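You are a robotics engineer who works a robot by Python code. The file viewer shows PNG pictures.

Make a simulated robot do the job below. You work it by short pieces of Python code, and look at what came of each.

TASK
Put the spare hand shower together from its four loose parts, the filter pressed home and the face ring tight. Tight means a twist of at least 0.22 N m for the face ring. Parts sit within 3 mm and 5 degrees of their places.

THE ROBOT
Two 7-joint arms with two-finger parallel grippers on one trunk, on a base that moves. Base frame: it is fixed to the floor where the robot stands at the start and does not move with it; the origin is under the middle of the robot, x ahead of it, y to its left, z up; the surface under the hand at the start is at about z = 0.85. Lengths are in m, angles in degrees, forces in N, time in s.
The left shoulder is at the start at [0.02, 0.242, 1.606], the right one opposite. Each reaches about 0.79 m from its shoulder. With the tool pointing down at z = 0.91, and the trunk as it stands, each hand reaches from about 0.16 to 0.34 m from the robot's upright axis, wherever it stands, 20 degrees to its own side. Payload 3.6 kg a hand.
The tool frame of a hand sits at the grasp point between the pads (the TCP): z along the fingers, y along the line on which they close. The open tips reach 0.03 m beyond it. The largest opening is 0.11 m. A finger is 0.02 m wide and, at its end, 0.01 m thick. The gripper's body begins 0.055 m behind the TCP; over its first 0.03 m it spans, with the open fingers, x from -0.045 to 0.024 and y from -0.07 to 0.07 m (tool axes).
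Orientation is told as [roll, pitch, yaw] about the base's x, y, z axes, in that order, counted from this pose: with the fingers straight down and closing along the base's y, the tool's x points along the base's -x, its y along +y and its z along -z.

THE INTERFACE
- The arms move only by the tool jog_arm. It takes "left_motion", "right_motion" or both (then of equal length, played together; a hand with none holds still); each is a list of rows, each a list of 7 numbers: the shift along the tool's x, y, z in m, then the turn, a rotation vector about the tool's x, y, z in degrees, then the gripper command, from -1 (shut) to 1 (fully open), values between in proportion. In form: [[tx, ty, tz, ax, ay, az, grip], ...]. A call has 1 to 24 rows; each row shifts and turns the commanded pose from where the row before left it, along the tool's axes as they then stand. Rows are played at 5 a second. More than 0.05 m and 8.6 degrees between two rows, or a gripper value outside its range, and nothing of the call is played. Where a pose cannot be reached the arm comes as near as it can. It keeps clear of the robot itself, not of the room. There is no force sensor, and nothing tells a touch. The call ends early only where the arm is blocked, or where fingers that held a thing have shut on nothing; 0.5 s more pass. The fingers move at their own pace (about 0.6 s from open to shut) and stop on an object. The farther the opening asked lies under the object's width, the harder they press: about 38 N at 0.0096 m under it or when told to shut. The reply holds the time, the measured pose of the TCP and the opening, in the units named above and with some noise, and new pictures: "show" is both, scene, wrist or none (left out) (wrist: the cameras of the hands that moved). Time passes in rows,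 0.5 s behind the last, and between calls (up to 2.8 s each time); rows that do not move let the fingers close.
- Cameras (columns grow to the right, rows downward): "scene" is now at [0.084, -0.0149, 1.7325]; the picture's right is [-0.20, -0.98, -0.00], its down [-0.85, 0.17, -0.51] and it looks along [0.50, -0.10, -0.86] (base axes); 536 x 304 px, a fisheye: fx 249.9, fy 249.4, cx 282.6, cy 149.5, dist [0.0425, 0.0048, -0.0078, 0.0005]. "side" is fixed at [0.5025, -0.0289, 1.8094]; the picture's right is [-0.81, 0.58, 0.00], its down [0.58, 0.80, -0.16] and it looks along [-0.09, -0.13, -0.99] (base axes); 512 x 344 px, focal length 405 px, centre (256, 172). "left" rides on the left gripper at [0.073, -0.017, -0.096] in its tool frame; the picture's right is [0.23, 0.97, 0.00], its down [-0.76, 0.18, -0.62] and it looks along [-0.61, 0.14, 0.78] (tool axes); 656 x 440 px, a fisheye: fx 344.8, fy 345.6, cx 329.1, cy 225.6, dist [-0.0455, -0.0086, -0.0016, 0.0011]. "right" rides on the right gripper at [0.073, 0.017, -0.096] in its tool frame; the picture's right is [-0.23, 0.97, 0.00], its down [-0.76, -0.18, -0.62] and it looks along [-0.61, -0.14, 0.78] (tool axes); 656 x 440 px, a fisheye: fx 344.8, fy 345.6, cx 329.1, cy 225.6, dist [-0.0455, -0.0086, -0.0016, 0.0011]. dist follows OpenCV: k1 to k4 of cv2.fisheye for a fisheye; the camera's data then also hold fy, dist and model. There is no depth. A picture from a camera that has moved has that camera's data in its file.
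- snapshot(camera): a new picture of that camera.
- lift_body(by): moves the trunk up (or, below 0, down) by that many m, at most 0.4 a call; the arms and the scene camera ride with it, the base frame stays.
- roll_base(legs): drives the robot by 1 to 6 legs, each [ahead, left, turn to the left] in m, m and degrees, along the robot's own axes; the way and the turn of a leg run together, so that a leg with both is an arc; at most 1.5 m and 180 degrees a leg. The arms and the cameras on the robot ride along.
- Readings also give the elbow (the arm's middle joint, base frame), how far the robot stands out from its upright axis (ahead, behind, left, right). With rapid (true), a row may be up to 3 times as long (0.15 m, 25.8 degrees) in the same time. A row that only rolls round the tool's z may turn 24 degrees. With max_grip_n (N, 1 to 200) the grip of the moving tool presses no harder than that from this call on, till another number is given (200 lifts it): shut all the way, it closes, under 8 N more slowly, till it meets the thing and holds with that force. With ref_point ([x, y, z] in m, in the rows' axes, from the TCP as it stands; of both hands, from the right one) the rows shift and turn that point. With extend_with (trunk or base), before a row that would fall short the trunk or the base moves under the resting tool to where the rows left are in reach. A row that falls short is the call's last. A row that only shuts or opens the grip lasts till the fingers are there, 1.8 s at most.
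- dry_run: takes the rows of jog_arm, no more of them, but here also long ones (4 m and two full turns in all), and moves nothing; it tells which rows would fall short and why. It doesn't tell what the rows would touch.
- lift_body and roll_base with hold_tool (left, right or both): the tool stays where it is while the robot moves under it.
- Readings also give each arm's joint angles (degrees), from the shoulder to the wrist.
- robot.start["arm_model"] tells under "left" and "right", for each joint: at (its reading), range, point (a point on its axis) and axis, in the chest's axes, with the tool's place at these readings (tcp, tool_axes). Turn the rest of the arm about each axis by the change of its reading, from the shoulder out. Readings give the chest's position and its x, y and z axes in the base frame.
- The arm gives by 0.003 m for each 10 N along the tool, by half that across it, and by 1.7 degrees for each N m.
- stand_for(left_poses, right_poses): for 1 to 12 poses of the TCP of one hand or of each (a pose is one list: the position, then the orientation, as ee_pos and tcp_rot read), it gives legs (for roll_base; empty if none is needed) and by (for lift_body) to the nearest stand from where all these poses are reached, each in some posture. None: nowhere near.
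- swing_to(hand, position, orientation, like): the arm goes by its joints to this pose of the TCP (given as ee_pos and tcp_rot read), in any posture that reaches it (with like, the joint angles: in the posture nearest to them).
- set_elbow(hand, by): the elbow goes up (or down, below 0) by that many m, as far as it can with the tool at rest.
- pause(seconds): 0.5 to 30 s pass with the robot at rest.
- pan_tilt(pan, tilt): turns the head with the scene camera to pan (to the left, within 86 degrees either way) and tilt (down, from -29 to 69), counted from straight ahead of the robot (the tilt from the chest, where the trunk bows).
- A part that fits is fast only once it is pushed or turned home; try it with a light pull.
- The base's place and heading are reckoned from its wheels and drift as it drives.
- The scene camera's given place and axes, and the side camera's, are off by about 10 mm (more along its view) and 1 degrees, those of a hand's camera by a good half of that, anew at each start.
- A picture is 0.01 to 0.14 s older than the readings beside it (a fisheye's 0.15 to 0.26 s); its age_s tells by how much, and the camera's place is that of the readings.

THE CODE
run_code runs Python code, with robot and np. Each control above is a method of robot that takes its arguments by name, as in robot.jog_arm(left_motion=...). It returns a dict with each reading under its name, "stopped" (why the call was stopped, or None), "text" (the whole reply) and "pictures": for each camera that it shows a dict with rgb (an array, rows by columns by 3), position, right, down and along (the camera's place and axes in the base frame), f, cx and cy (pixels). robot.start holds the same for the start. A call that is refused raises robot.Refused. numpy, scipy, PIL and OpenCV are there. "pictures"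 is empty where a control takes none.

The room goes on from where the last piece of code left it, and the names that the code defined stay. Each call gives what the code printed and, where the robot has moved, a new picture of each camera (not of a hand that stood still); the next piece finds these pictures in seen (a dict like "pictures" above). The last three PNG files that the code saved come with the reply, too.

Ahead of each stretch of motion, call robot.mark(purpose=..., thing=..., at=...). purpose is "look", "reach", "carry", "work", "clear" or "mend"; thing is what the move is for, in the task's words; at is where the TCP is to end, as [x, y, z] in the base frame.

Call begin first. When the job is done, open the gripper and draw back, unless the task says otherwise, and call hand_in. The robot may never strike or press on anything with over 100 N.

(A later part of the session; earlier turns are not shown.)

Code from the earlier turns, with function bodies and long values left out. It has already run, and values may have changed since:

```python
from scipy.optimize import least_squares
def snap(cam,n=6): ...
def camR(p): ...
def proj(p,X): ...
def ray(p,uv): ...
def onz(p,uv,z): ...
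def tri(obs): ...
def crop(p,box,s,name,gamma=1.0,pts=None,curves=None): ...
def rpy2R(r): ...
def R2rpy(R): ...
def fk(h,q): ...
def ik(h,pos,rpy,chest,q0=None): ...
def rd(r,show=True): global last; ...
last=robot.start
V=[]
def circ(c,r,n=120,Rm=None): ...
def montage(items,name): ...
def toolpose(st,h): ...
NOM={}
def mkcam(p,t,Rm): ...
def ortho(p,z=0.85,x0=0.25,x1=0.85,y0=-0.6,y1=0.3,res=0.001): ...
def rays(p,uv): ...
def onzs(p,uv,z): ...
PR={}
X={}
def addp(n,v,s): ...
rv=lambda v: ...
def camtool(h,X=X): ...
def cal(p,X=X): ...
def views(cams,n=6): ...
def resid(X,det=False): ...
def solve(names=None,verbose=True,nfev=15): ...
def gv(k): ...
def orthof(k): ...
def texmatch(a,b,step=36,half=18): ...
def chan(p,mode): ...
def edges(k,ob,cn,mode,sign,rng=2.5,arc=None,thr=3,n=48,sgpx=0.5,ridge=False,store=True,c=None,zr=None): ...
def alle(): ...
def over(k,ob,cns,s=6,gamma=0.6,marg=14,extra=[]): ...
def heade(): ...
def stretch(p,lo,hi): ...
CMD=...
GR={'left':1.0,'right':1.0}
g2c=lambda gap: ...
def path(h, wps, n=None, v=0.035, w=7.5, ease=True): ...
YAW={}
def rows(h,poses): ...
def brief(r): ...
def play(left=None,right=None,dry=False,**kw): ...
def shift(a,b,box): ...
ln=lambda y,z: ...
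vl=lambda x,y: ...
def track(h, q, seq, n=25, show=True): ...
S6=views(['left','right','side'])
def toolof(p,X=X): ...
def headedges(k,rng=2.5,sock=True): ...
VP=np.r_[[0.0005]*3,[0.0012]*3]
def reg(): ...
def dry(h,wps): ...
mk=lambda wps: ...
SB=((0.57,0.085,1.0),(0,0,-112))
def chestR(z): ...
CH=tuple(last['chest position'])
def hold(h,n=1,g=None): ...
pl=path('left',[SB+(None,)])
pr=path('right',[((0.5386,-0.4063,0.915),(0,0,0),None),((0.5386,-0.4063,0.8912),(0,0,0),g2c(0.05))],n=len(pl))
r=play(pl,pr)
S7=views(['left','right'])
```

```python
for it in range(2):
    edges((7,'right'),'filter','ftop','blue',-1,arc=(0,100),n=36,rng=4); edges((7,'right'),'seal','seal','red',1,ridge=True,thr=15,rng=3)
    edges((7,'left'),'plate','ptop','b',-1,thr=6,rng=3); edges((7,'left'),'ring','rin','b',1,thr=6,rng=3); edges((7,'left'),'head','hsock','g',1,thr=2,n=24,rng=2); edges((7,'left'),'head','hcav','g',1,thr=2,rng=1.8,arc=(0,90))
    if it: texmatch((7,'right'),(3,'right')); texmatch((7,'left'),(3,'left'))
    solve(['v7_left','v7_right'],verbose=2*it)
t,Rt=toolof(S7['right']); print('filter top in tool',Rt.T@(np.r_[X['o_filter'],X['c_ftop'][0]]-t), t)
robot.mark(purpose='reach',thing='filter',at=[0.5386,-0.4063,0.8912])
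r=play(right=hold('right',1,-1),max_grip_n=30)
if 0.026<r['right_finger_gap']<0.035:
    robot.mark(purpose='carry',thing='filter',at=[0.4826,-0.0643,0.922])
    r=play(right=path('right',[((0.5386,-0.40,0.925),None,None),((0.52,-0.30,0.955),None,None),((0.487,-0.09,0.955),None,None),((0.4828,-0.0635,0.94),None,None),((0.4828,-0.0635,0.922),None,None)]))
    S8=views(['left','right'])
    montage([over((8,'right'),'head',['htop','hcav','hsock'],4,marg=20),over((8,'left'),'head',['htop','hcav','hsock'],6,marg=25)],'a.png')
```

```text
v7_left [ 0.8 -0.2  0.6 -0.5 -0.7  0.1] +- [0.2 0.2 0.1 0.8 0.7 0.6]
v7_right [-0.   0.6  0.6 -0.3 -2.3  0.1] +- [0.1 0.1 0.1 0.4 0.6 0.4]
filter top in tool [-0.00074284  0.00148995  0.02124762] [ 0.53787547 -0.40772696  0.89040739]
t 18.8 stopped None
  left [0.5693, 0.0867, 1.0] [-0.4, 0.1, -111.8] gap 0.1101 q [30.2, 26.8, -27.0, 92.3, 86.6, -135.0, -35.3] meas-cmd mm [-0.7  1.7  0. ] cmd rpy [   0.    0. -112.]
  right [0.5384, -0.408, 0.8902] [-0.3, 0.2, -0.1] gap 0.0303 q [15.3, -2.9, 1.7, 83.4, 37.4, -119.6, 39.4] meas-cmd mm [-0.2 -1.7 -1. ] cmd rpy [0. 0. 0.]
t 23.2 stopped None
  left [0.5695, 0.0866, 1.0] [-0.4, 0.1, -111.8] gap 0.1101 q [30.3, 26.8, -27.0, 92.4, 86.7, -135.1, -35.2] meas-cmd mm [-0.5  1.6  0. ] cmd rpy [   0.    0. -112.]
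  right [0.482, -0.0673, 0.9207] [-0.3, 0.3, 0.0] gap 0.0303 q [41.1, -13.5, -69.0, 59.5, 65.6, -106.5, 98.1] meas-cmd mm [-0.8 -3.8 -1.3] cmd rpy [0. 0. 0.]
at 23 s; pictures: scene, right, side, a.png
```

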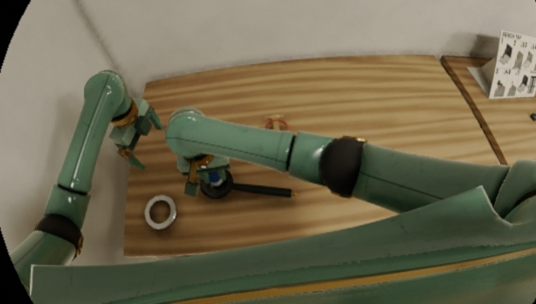

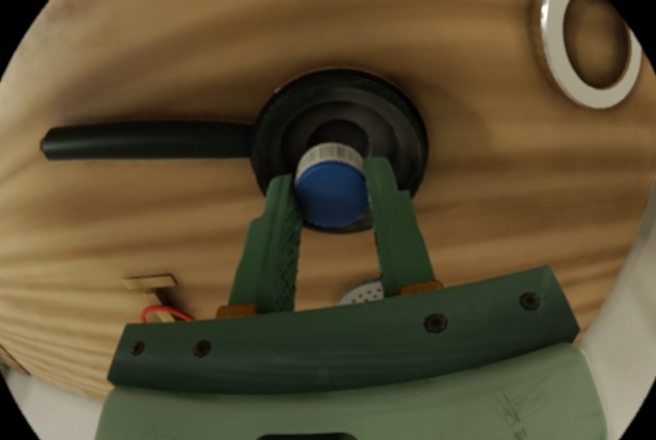

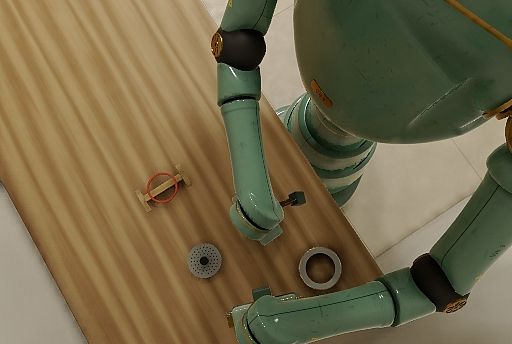

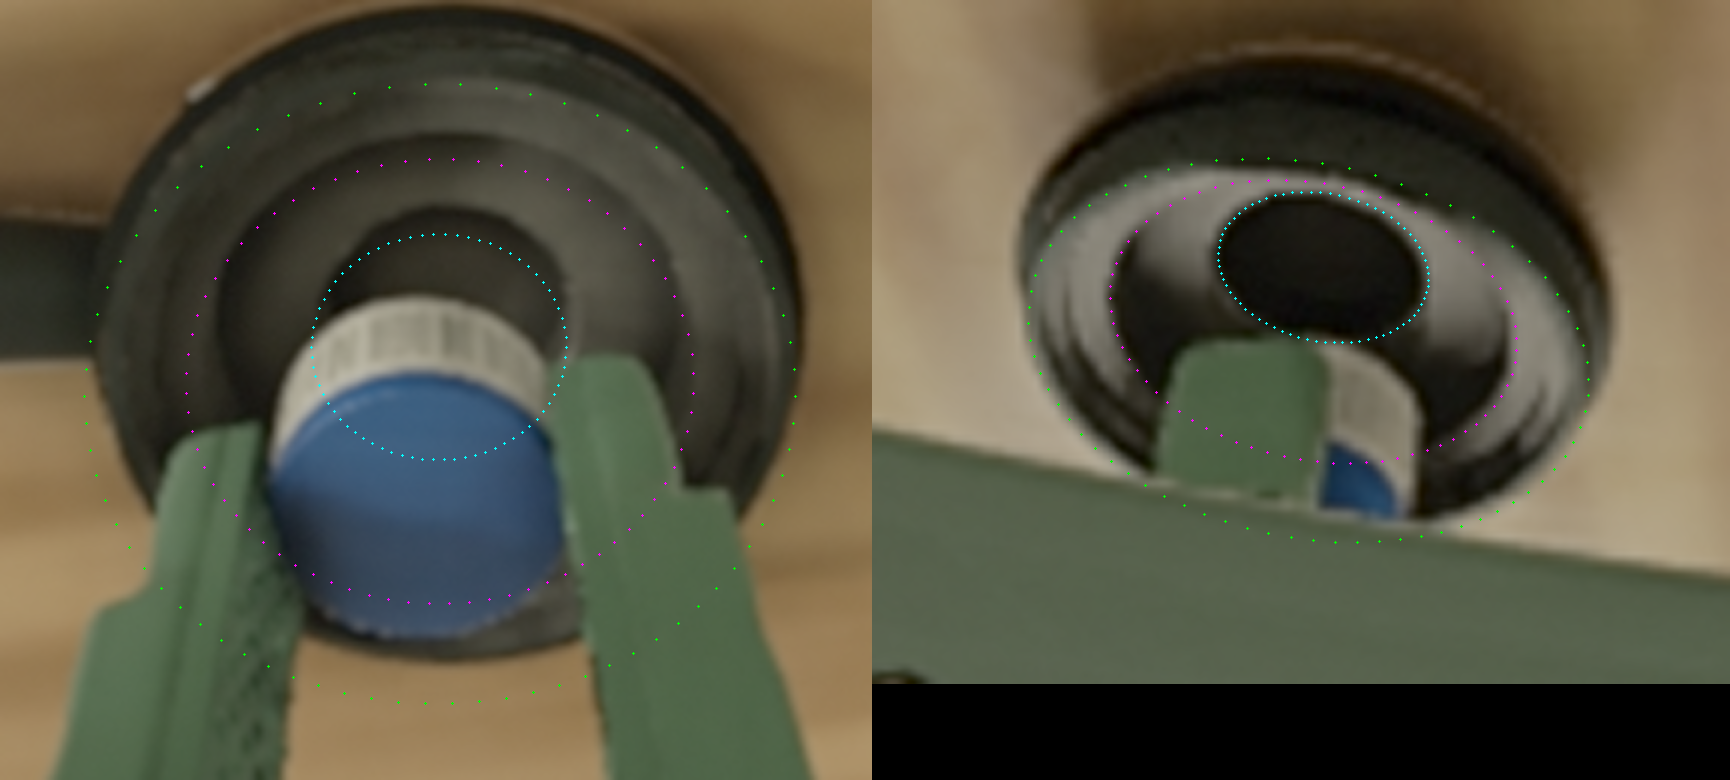

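```python
S9=views(['left','right'])
for S in (S8,S9): print(S['right']['position'],S['right']['along'],S['right']['age_s'])
montage([over((9,'right'),'head',['htop','hcav','hsock'],4,marg=20),over((9,'left'),'head',['htop','hcav','hsock'],6,marg=25)],'a.png')
```

```text
[ 0.41   -0.0483  1.0181] [ 0.6016 -0.1448 -0.7856] 0.205
[ 0.41   -0.0483  1.0181] [ 0.6016 -0.1448 -0.7856] 0.205
at 23 s; pictures: a.png
```

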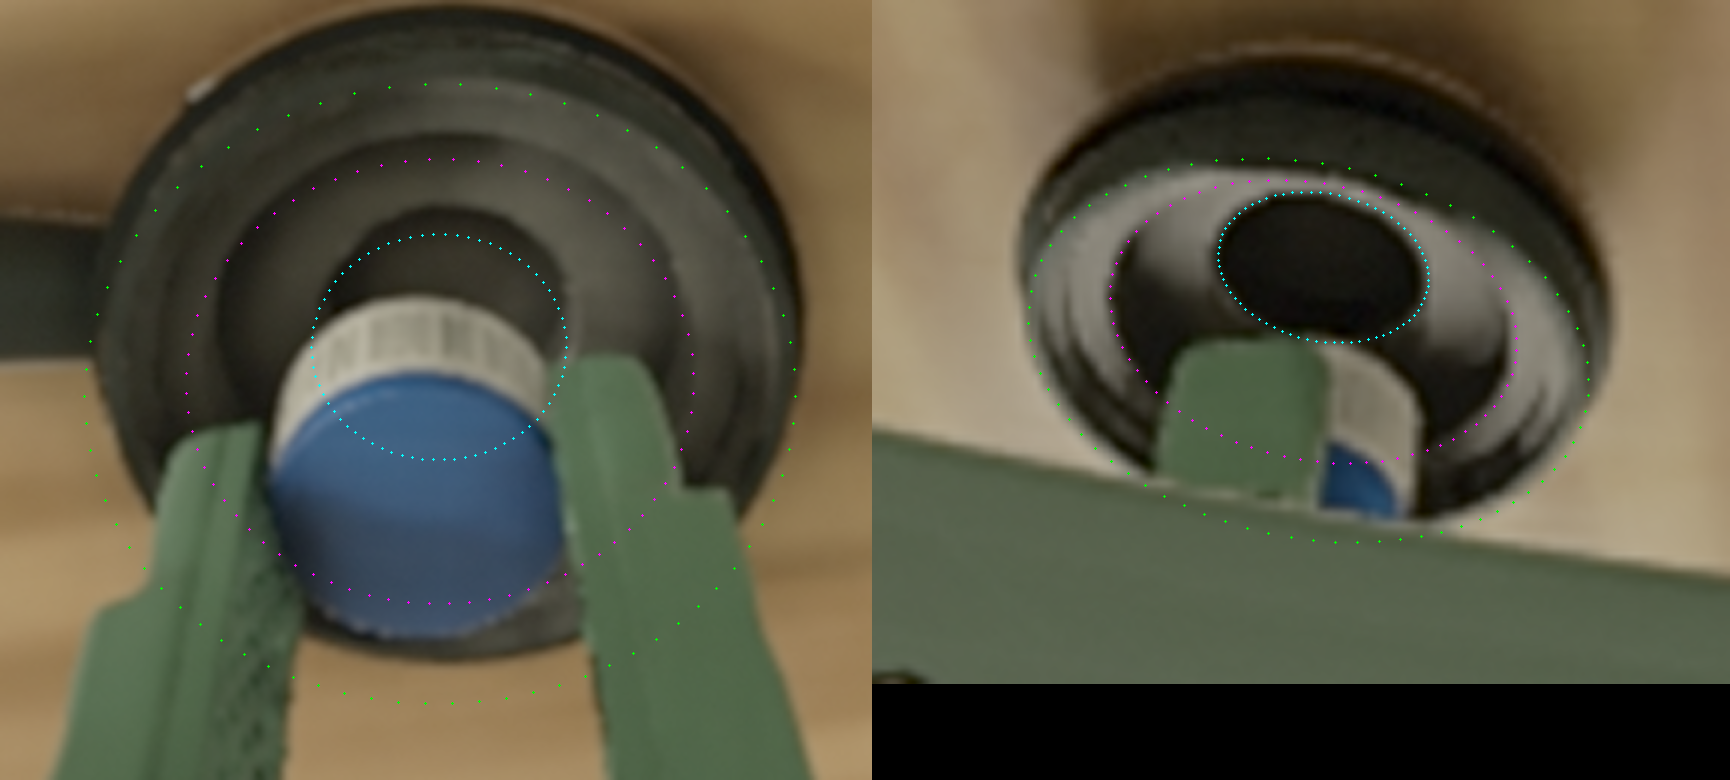

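```python
r=rd(robot.pause(seconds=0.5),False); brief(r)
S10=views(['left','right'])
k=(10,'right')
for it in range(3):
    edges(k,'head','hsock','g',1,thr=1.2,n=36,rng=3,arc=(100,180)); edges(k,'head','hcav','g',1,thr=1.2,rng=3,arc=(85,180)); edges(k,'head','htop','blue',-1,arc=(0,20),n=96,thr=3)
    edges(k,'ring','rin','b',1,thr=6,rng=3)
    if it: texmatch(k,(0,'right')); texmatch(k,(2,'left'))
    edges((10,'left'),'plate','ptop','b',-1,thr=6,rng=3); edges((10,'left'),'ring','rin','b',1,thr=6,rng=3)
    solve(['v10_left','v10_right'],verbose=2*(it==2))
def fitcirc(obs,z,r,c0,free='xy'):
    # obs: list of (cam,uv,sg)
    def f(v):
        zz=v[2] if 'z' in free else z; rr=v[3] if 'r' in free else r
        return np.concatenate([(np.linalg.norm(onzs(p,uv,zz)[:,:2]-v[:2],axis=1)-rr)/sg for p,uv,sg in obs]+[[(v[2]-z)*10,(v[3]-r)*10]])
    s=least_squares(f,np.r_[c0,z,r],loss='soft_l1',x_scale=0.001); return s.x,np.sqrt(np.mean(s.fun**2))
t,Rt=toolof(S10['right']); ft=t+Rt@[-0.0007,0,0.0212]
uv,sg=edges(k,'filter','ftop','blue',-1,arc=(0,70),n=48,rng=3,store=False,c=ft[:2],zr=(ft[2],0.0158))
fc,e=fitcirc([(gv(k),uv,sg)],ft[2],0.0158,ft[:2]); print('tool',t,R2rpy(Rt),'filter top',fc,e,'head',X['o_head'])
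FT=Rt.T@(fc[:3]-t); print(FT)
def filt(k,t,Rt): return [proj(gv(k),circ(t+Rt@(FT+[0,0,d]),r_,60,Rt)) for d,r_ in((0,0.0158),(0.02,0.016))]
montage([over(k,'head',['htop','hcav','hsock'],4,marg=20,extra=filt(k,t,Rt)),over((10,'left'),'head',['htop','hcav','hsock'],6,marg=25,extra=filt((10,'left'),t,Rt))],'a.png')
a=over((1,'left'),'head',['hsock',(0.8545,0.0163),(0.8525,0.0163)],14,gamma=0.8,marg=8); b=over((1,'right'),'head',['hsock',(0.8545,0.0163),(0.8525,0.0163)],14,gamma=0.8,marg=8)
montage([(stretch(a[0],0,120),)+a[1:],(stretch(b[0],10,130),)+b[1:]],'b.png')
```

```text
t 23.7 stopped None
  left [0.5694, 0.0868, 1.0] [-0.4, 0.1, -111.8] gap 0.1101 q [30.3, 26.8, -27.0, 92.4, 86.7, -135.1, -35.2] meas-cmd mm [-0.6  1.8  0. ] cmd rpy [   0.    0. -112.]
  right [0.482, -0.0676, 0.9209] [-0.2, 0.2, -0.1] gap 0.0303 q [41.0, -13.4, -68.9, 59.7, 65.7, -106.6, 98.2] meas-cmd mm [-0.8 -4.1 -1.1] cmd rpy [0. 0. 0.]
v10_left [ 0.7 -0.2  0.5 -0.7 -0.9  0.4] +- [0.2 0.2 0.2 1.1 1.1 0.7]
v10_right [-0.1 -1.  -0.3 -0.7 -2.7  0.4] +- [0.1 0.1 0.1 0.5 0.7 0.5]
tool [ 0.48217371 -0.06772906  0.92109656] [-0.2113119   0.11870017 -0.15885746] filter top [ 0.48275949 -0.06817627  0.8998953   0.0158    ] 0.6687621756329499 head [ 0.48262718 -0.06433176]
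[-0.00063093 -0.00036739  0.0212015 ]
at 24 s; pictures: scene, side, a.png, b.png
```

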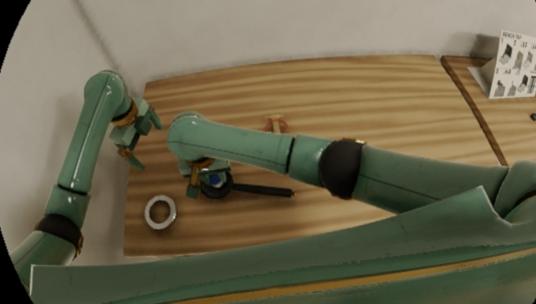

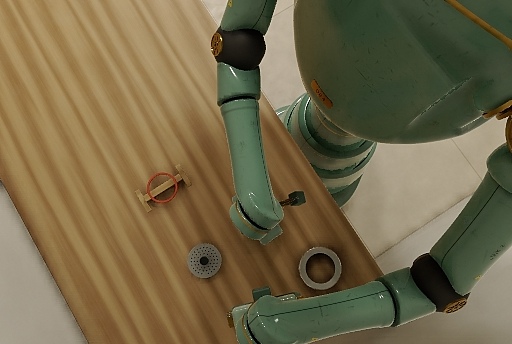

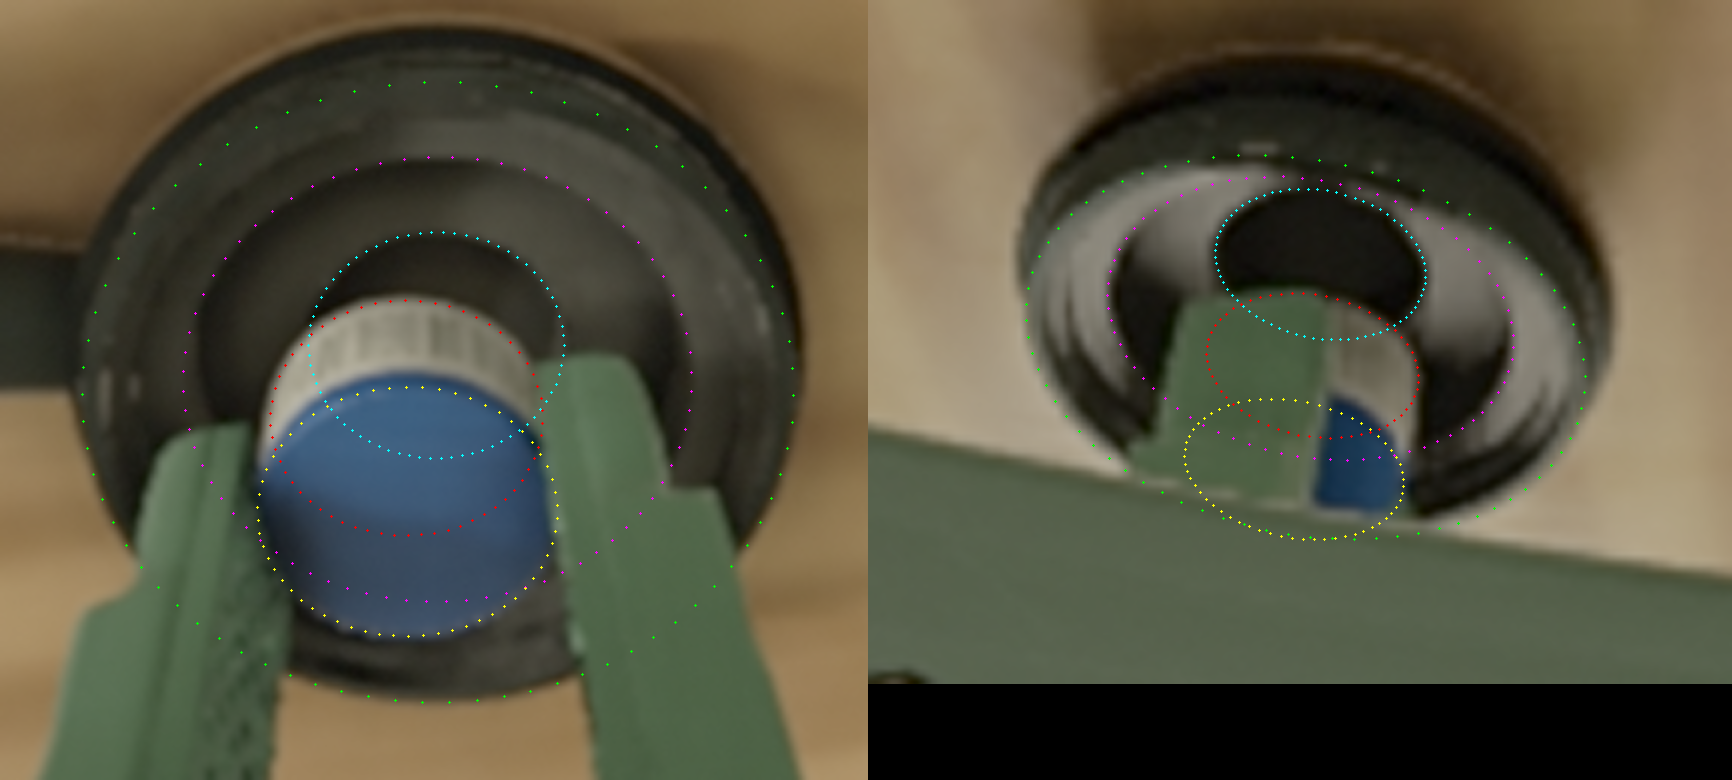

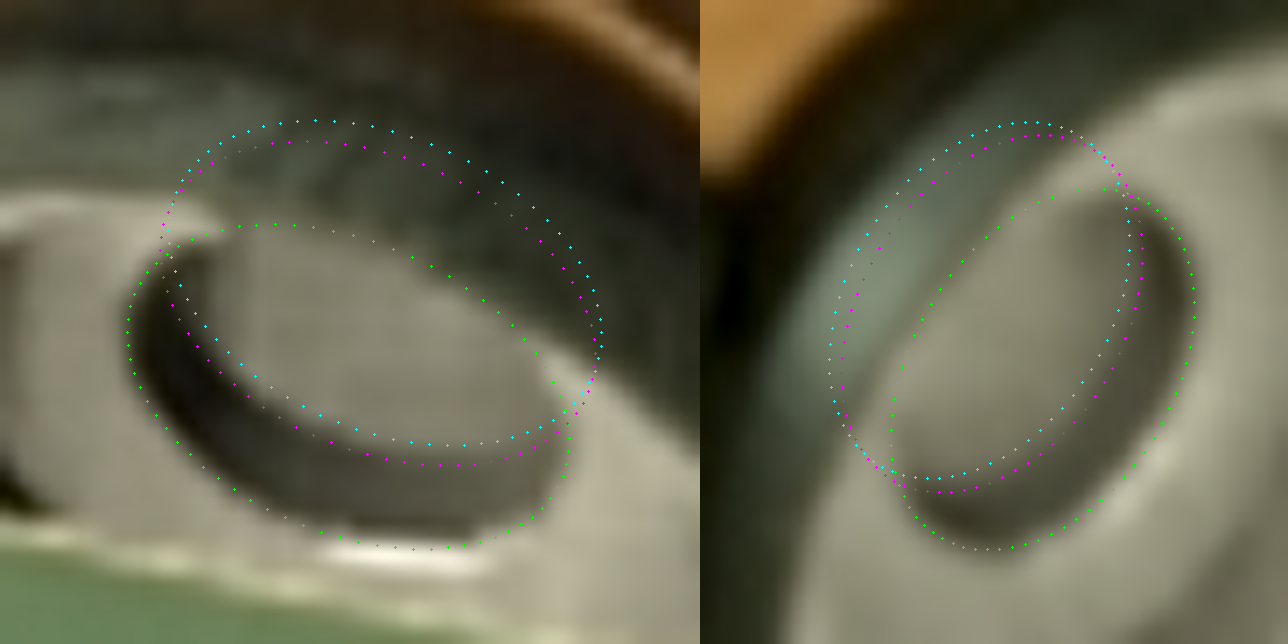

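```python
def rel(h,d,n=2,drot=(0,0,0),g=None,tail=1):
    e=R2rpy(CMD[h][1]); e[2]=YAW.get(h,e[2])
    ps=path(h,[(CMD[h][0]+np.array(d),e+np.array(drot),g)],n=n); return ps+[ps[-1]]*tail
robot.mark(purpose='carry',thing='filter',at=[0.482,-0.064,0.9075])
r=play(right=path('right',[(CMD['right'][0]+[-0.0001,0.0038,-0.008],(0.2,-0.15,0),None),(CMD['right'][0]+[-0.0001,0.0038,-0.0135],None,None)],n=3))
r=rd(robot.pause(seconds=0.5),False)
S=views(['left','right']); i=len(V)-1; k=(i,'right'); X['v%d_left'%i][:]=X['v10_left']; X['v%d_right'%i][:]=X['v10_right']
def locR(k,its=3):
    for it in range(its):
        edges(k,'head','hcav','g',1,thr=1.2,rng=3,arc=(110,180)); edges(k,'head','htop','blue',-1,arc=(0,20),n=96,thr=3)
        edges(k,'ring','rin','b',1,thr=6,rng=3)
        if it: texmatch(k,(10,'right'))
        solve(['v%d_right'%k[0]],verbose=2*(it==its-1))
locR(k); t,Rt=toolof(S['right']); print('tool',t,R2rpy(Rt),'filter bottom',t+Rt@(FT+[0,0,0.0205]),'head',X['o_head'])
montage([over(k,'head',['htop','hcav','hsock'],4,marg=10,extra=filt(k,t,Rt)),over((i,'left'),'head',['htop','hcav','hsock'],7,marg=10,extra=filt((i,'left'),t,Rt))],'a.png')
```

```text
t 24.7 stopped None
  left [0.5694, 0.0869, 1.0] [-0.4, 0.1, -111.8] gap 0.1101 q [30.3, 26.8, -27.0, 92.4, 86.7, -135.1, -35.2] meas-cmd mm [-0.6  1.9  0. ] cmd rpy [   0.    0. -112.]
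  right [0.4814, -0.0625, 0.9063] [0.3, 0.3, 0.5] gap 0.0303 q [40.8, -14.6, -69.8, 55.6, 63.5, -101.7, 94.7] meas-cmd mm [-1.3 -2.8 -2.2] cmd rpy [ 0.2 -0.2 -0. ]
v11_right [ 0.1 -1.1  0.7  0.3 -0.9 -0.8] +- [0.1 0.1 0.1 0.2 0.4 0.2]
tool [ 0.48179509 -0.06368702  0.90664909] [0.25922293 0.05223695 0.28160672] filter bottom [ 0.48238887 -0.06386282  0.8649458 ] head [ 0.48262718 -0.06433176]
at 25 s; pictures: scene, right, side, a.png
```

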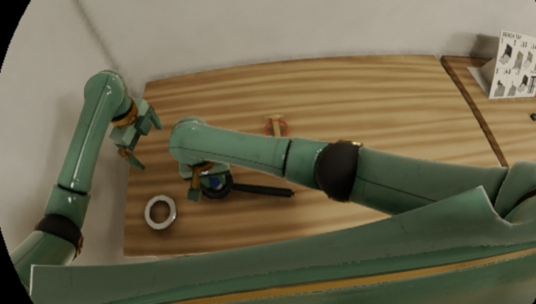

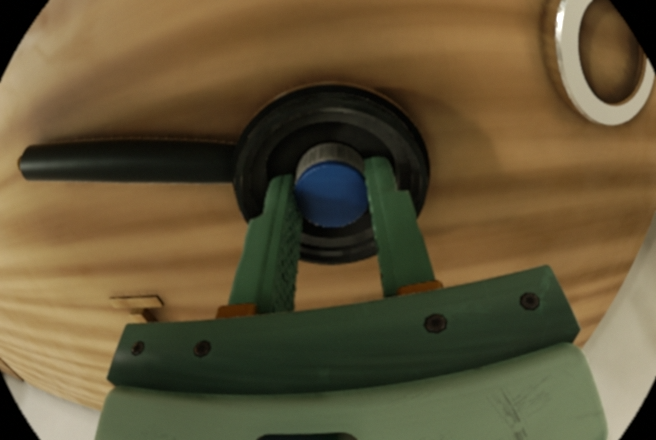

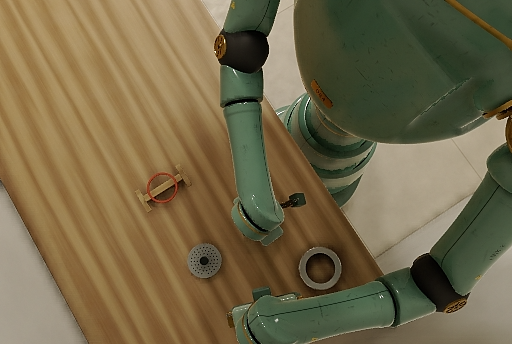

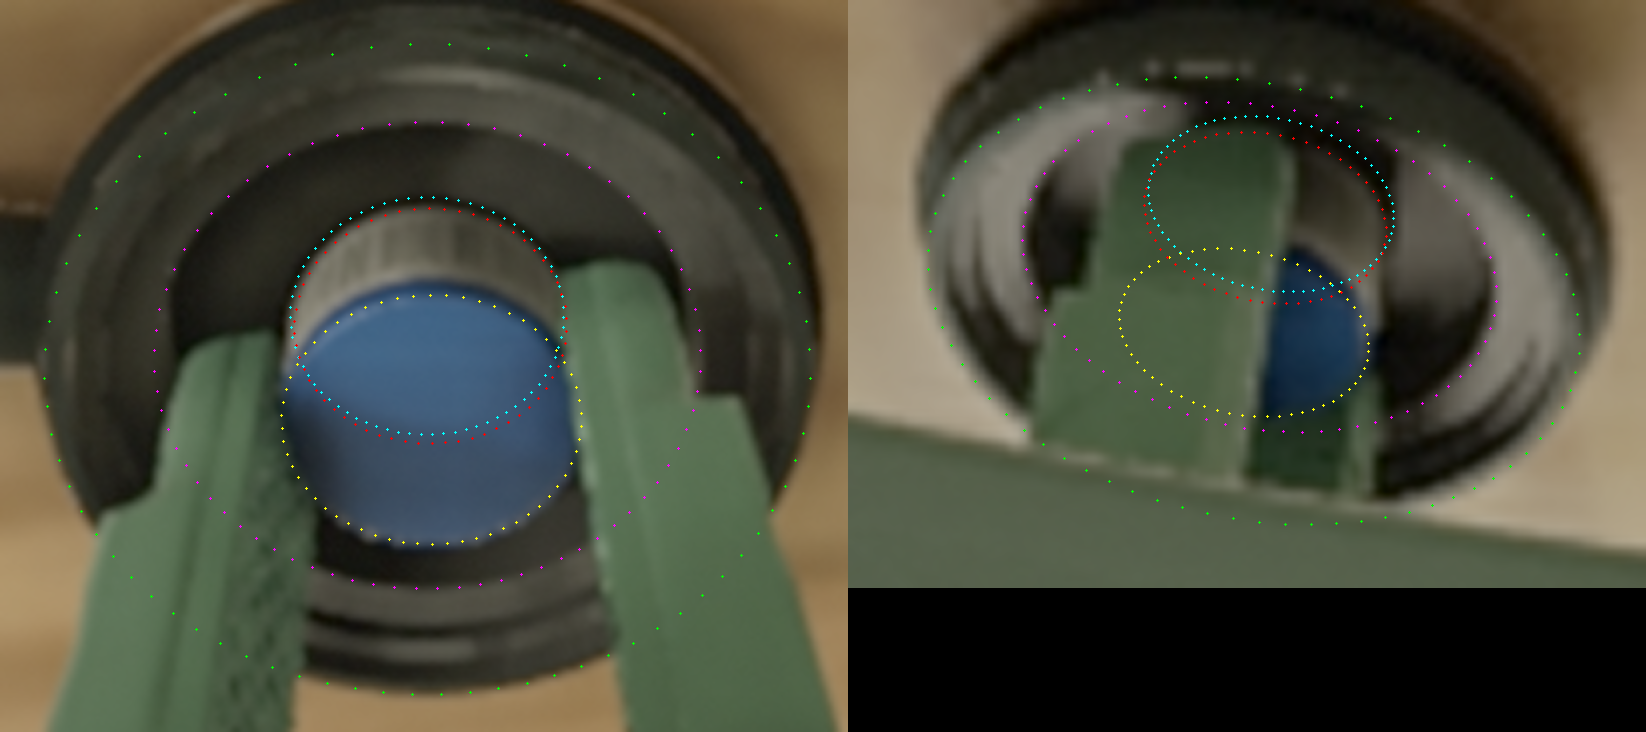

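```python
robot.mark(purpose='work',thing='filter',at=[0.482,-0.064,0.8955])
r=play(right=rel('right',(0.0002,-0.0003,-0.016),n=6))
S=views(['left','right']); i=len(V)-1; k=(i,'right'); X['v%d_left'%i][:]=X['v10_left']; X['v%d_right'%i][:]=X['v11_right']
locR(k); t,Rt=toolof(S['right']); print('tool',t,R2rpy(Rt),'filter bottom',t+Rt@(FT+[0,0,0.0205]),'head',X['o_head'])
montage([over(k,'head',['htop','hcav','hsock'],4,marg=10,extra=filt(k,t,Rt)),over((i,'left'),'head',['htop','hcav','hsock'],7,marg=10,extra=filt((i,'left'),t,Rt))],'a.png')
```

```text
t 26.7 stopped None
  left [0.5682, 0.086, 0.999] [-0.4, 0.1, -111.8] gap 0.1101 q [30.3, 26.8, -27.0, 92.4, 86.6, -135.0, -35.2] meas-cmd mm [-1.8  1.  -1. ] cmd rpy [   0.    0. -112.]
  right [0.4815, -0.0619, 0.8969] [0.2, 0.2, 0.5] gap 0.0303 q [40.7, -15.7, -70.3, 52.1, 61.9, -98.4, 92.5] meas-cmd mm [-1.4 -1.9  4.4] cmd rpy [ 0.2 -0.2 -0. ]
v12_right [ 0.5 -2.1  0.3  2.8  3.4 -0.2] +- [0.1 0.1 0.1 0.2 0.5 0.3]
tool [ 0.48195276 -0.06405477  0.89583473] [0.3308225  0.17884843 0.30709215] filter bottom [ 0.48245418 -0.06417869  0.85413004] head [ 0.48262718 -0.06433176]
at 27 s; pictures: scene, right, side, a.png
```

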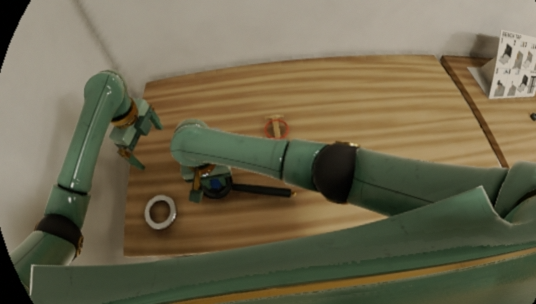

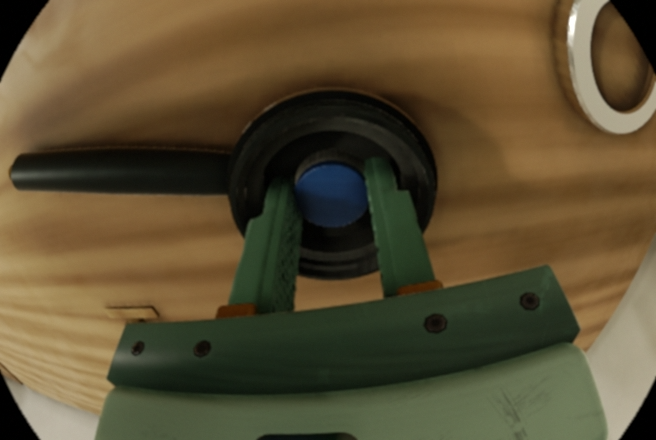

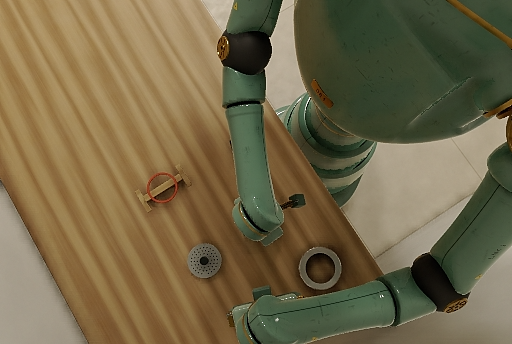

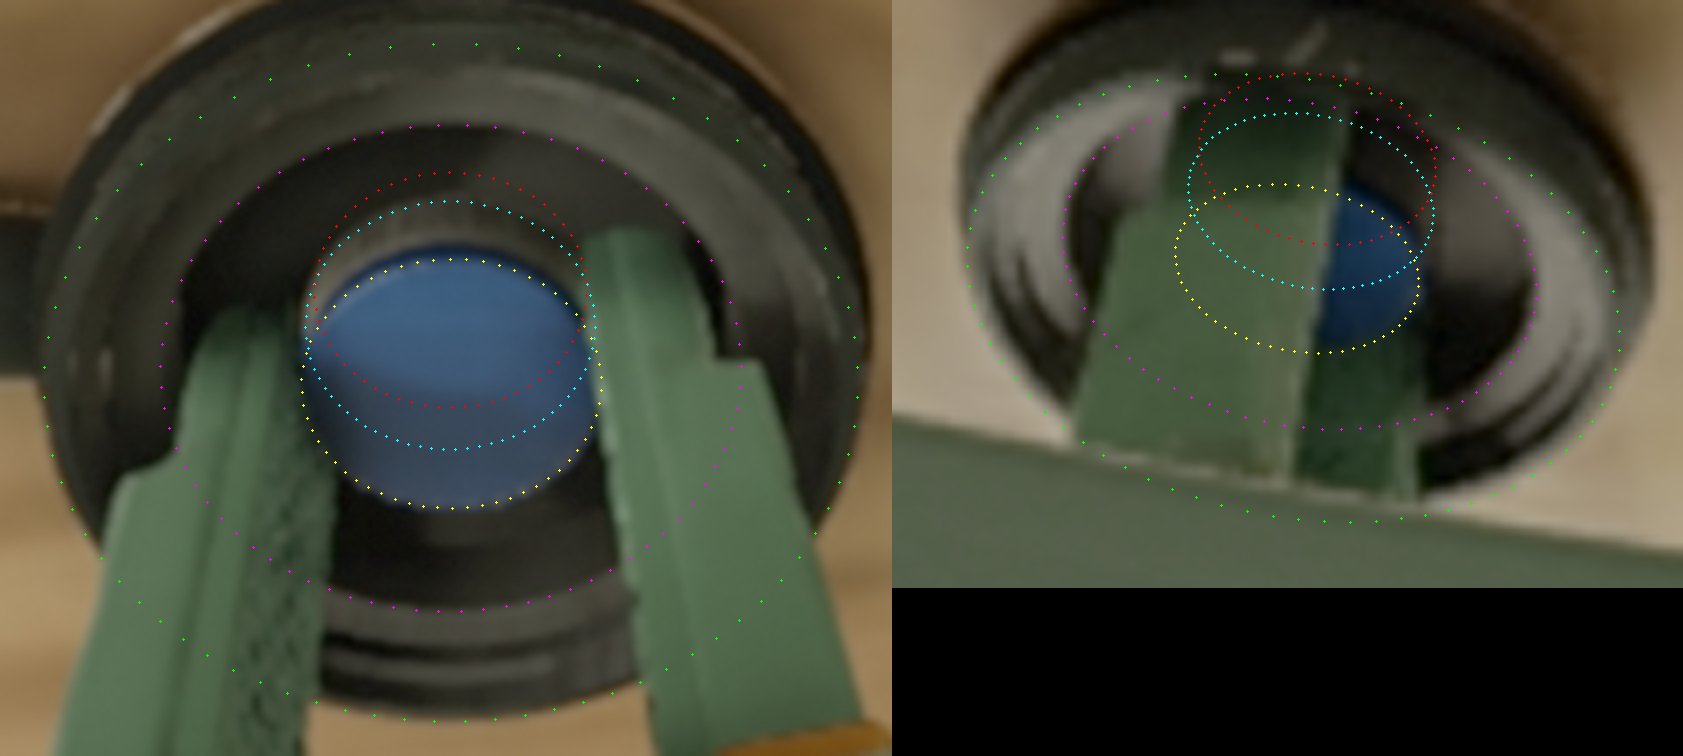

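```python
SP=S
r=play(right=rel('right',(0,0,-0.004),n=2,tail=1))
SP2=views(['left','right'])
if not r['stopped']:
    robot.mark(purpose='work',thing='filter',at=[0.482,-0.064,0.900])
    r=play(right=rel('right',(0,0,0.0135),n=5,tail=2))
    S=views(['left','right'])
    montage([(SP['right'],(0,60,460,300),2,0.6),(SP2['right'],(0,60,460,300),2,0.6)],'a.png')
    montage([(S['right'],(0,60,460,300),2,0.6)],'b.png')
    montage([(s['left'],(205,215,335,320),4,0.6) for s in (SP,SP2,S)],'c.png')
    for s in (SP2,S): print('rim in right cam',shift(SP['right'],s['right'],(225,85,440,150)),'in left cam',shift(SP['left'],s['left'],(285,225,325,295)),'plate in left',shift(SP['left'],s['left'],(395,195,455,270)))
```

```text
t 27.4 stopped None
  left [0.5677, 0.0855, 0.9991] [-0.4, 0.1, -111.8] gap 0.1101 q [30.2, 26.7, -27.0, 92.3, 86.6, -135.0, -35.3] meas-cmd mm [-2.3  0.5 -0.9] cmd rpy [   0.    0. -112.]
  right [0.4814, -0.0618, 0.8968] [0.0, 0.0, 0.4] gap 0.0303 q [43.3, -15.3, -75.1, 51.5, 65.9, -96.3, 93.7] meas-cmd mm [-1.5 -1.8  8.3] cmd rpy [ 0.2 -0.2 -0. ]
t 28.9 stopped None
  left [0.5678, 0.0863, 1.0] [-0.4, 0.1, -111.8] gap 0.1101 q [30.3, 26.8, -27.0, 92.4, 86.7, -135.1, -35.2] meas-cmd mm [-2.2  1.3  0. ] cmd rpy [   0.    0. -112.]
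  right [0.482, -0.0617, 0.8994] [0.3, 0.1, 0.3] gap 0.0303 q [43.1, -14.1, -74.5, 54.4, 66.5, -98.1, 95.1] meas-cmd mm [-0.9 -1.7 -2.6] cmd rpy [ 0.2 -0.2 -0. ]
rim in right cam (array([-0.31,  0.23]), 0.997) in left cam (array([ 0.41, -0.8 ]), 0.998) plate in left (array([ 0.34, -0.79]), 0.993)
rim in right cam (array([-0.55,  0.26]), 0.989) in left cam (array([-1.1 ,  5.15]), 0.988) plate in left (array([-0.73,  0.39]), 0.992)
at 29 s; pictures: scene, right, side, a.png, b.png, c.png
```

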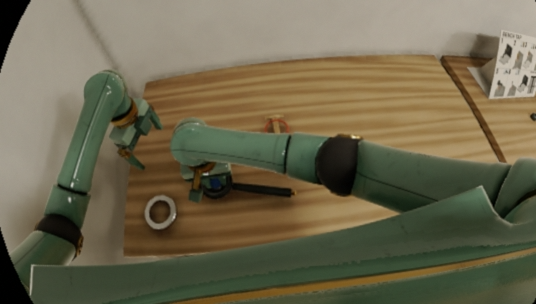

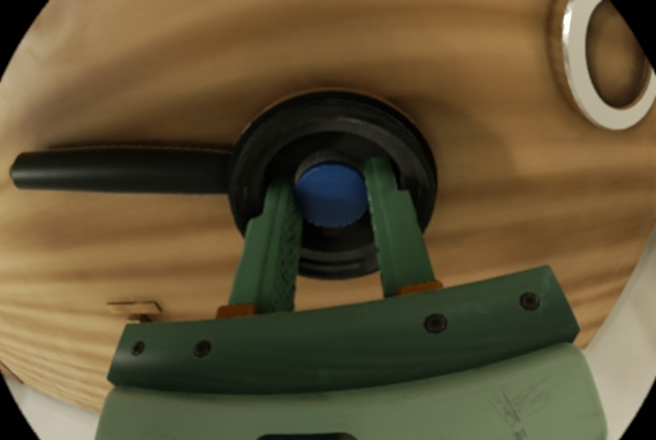

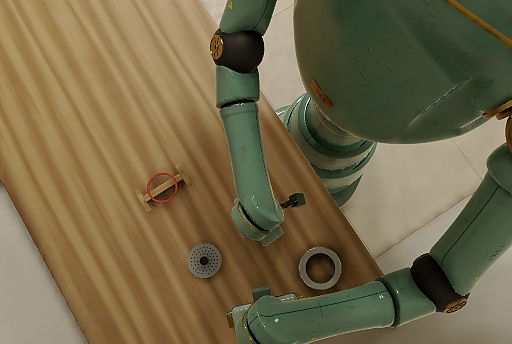

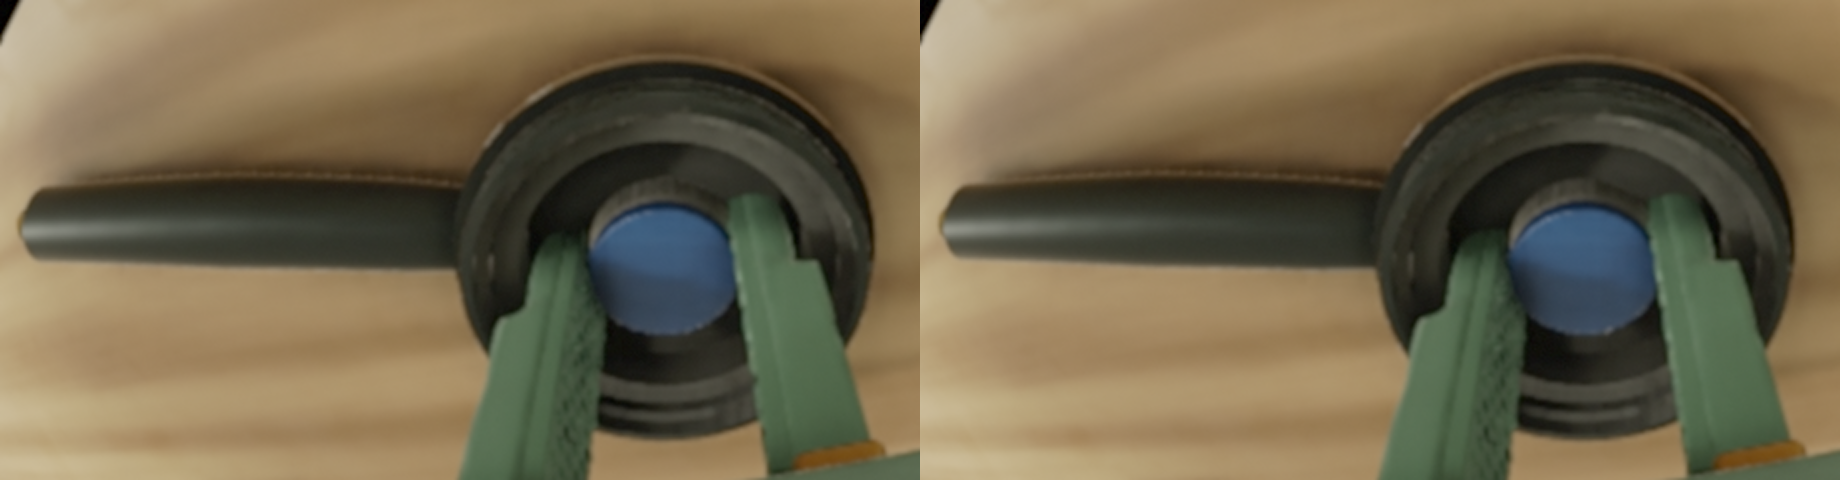

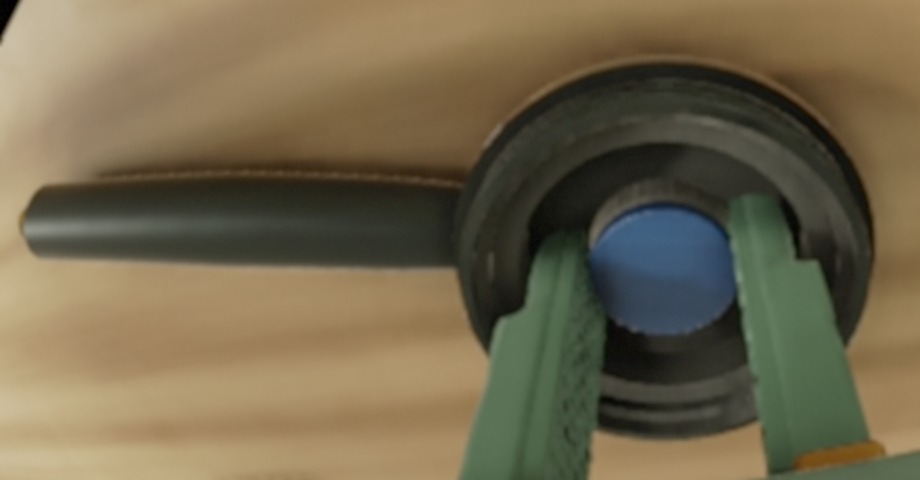

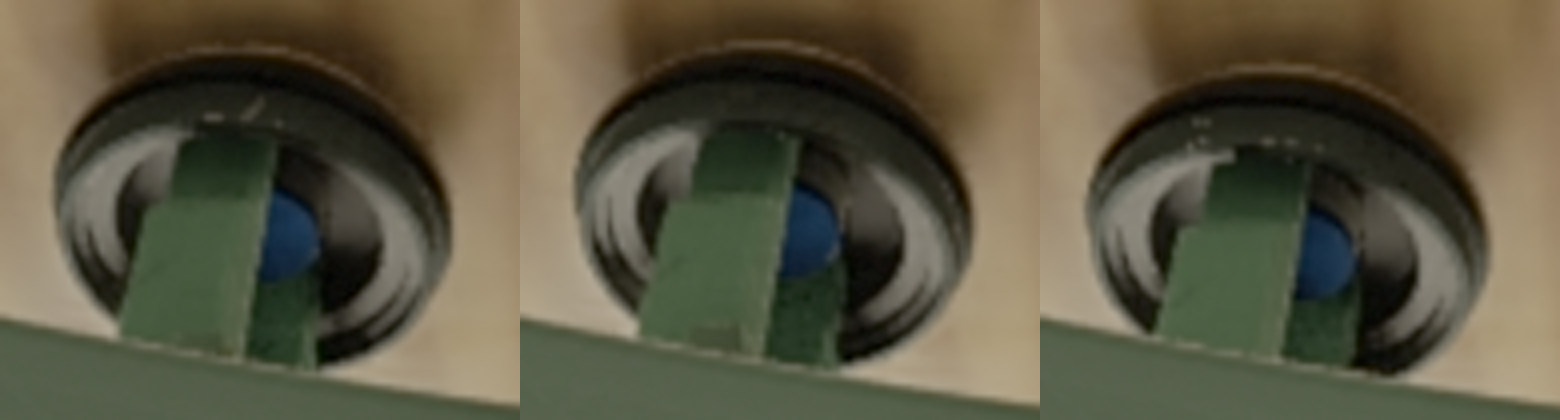

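```python
robot.mark(purpose='clear',thing='filter',at=[0.482,-0.064,0.93])
r=play(right=rel('right',(0,0,-0.0042),n=2,tail=1)+[(CMD['right'][0]+[0,0,-0.0042],CMD['right'][1],g2c(0.0365),0)])
robot.mark(purpose='reach',thing='seal',at=[0.6246,-0.2554,0.905])
c=CMD['right'][0]; OFF=np.array([0.0006,0.0025,0.001])
ps=path('right',[(c+[0,0,0.022],None,None),(c+[0,0,0.034],None,None),((0.53,-0.12,0.95),(0,0,-1),g2c(0.06)),(np.r_[0.618,-0.247,0.935]+OFF,(0,0,-2),g2c(0.09)),(np.r_[0.6246,-0.2554,0.905]+OFF,None,None)],v=0.028)
r=play(right=ps+[ps[-1]])
S=views(['left','right']); i=len(V)-1; k=(i,'right'); X['v%d_left'%i][:]=X['v10_left']
for it in range(3):
    edges(k,'seal','seal','red',1,ridge=True,thr=15,rng=6,n=72,sgpx=1)
    if it: texmatch(k,(0,'right')); texmatch(k,(7,'right'))
    edges((i,'left'),'plate','ptop','b',-1,thr=6,rng=3); edges((i,'left'),'ring','rin','b',1,thr=6,rng=3)
    solve(['v%d_right'%i,'v%d_left'%i],verbose=2*(it==2))
t,Rt=toolof(S['right']); print(i,'tool',t,R2rpy(Rt),X['o_seal'])
zs=X['c_seal'][0]
montage([over(k,'seal',[(zs,0.031),(zs,0.036)],6,gamma=0.9,marg=30)],'a.png')
montage([over((i,'left'),'head',['htop','hcav',(0.8745,0.0158)],9,marg=14)],'b.png')
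```

```text
t 30.1 stopped None
  left [0.5676, 0.0862, 0.9999] [-0.4, 0.1, -111.8] gap 0.1101 q [30.3, 26.8, -27.0, 92.4, 86.7, -135.1, -35.2] meas-cmd mm [-2.4  1.2 -0.1] cmd rpy [   0.    0. -112.]
  right [0.4823, -0.063, 0.8982] [0.4, 0.2, 0.4] gap 0.0361 q [42.9, -14.3, -74.6, 53.4, 66.1, -97.2, 94.4] meas-cmd mm [-0.6 -3.   0.4] cmd rpy [ 0.2 -0.2 -0. ]
t 33.1 stopped None
  left [0.5678, 0.0863, 0.9999] [-0.4, 0.1, -111.8] gap 0.1101 q [30.3, 26.8, -27.0, 92.4, 86.7, -135.1, -35.2] meas-cmd mm [-2.2  1.3 -0.1] cmd rpy [   0.    0. -112.]
  right [0.6228, -0.2557, 0.9037] [0.2, 0.4, -1.6] gap 0.0879 q [50.9, 3.7, -62.0, 47.2, 72.8, -93.2, 67.4] meas-cmd mm [-2.4 -2.8 -2.3] cmd rpy [ 0.  0. -2.]
v15_right [ 0.3  0.2  2.3 -1.5 -0.3  0.7] +- [0.1 0.1 0.3 0.9 1.2 0.8]
v15_left [ 1.1 -1.   0.7 -1.  -1.8  1.1] +- [0.3 0.2 0.2 1.1 1.3 0.7]
15 tool [ 0.62337342 -0.25594451  0.9066181 ] [-0.00350236  0.26685262 -1.58720037] [ 0.62460504 -0.25544003]
at 33 s; pictures: scene, right, side, a.png, b.png
```

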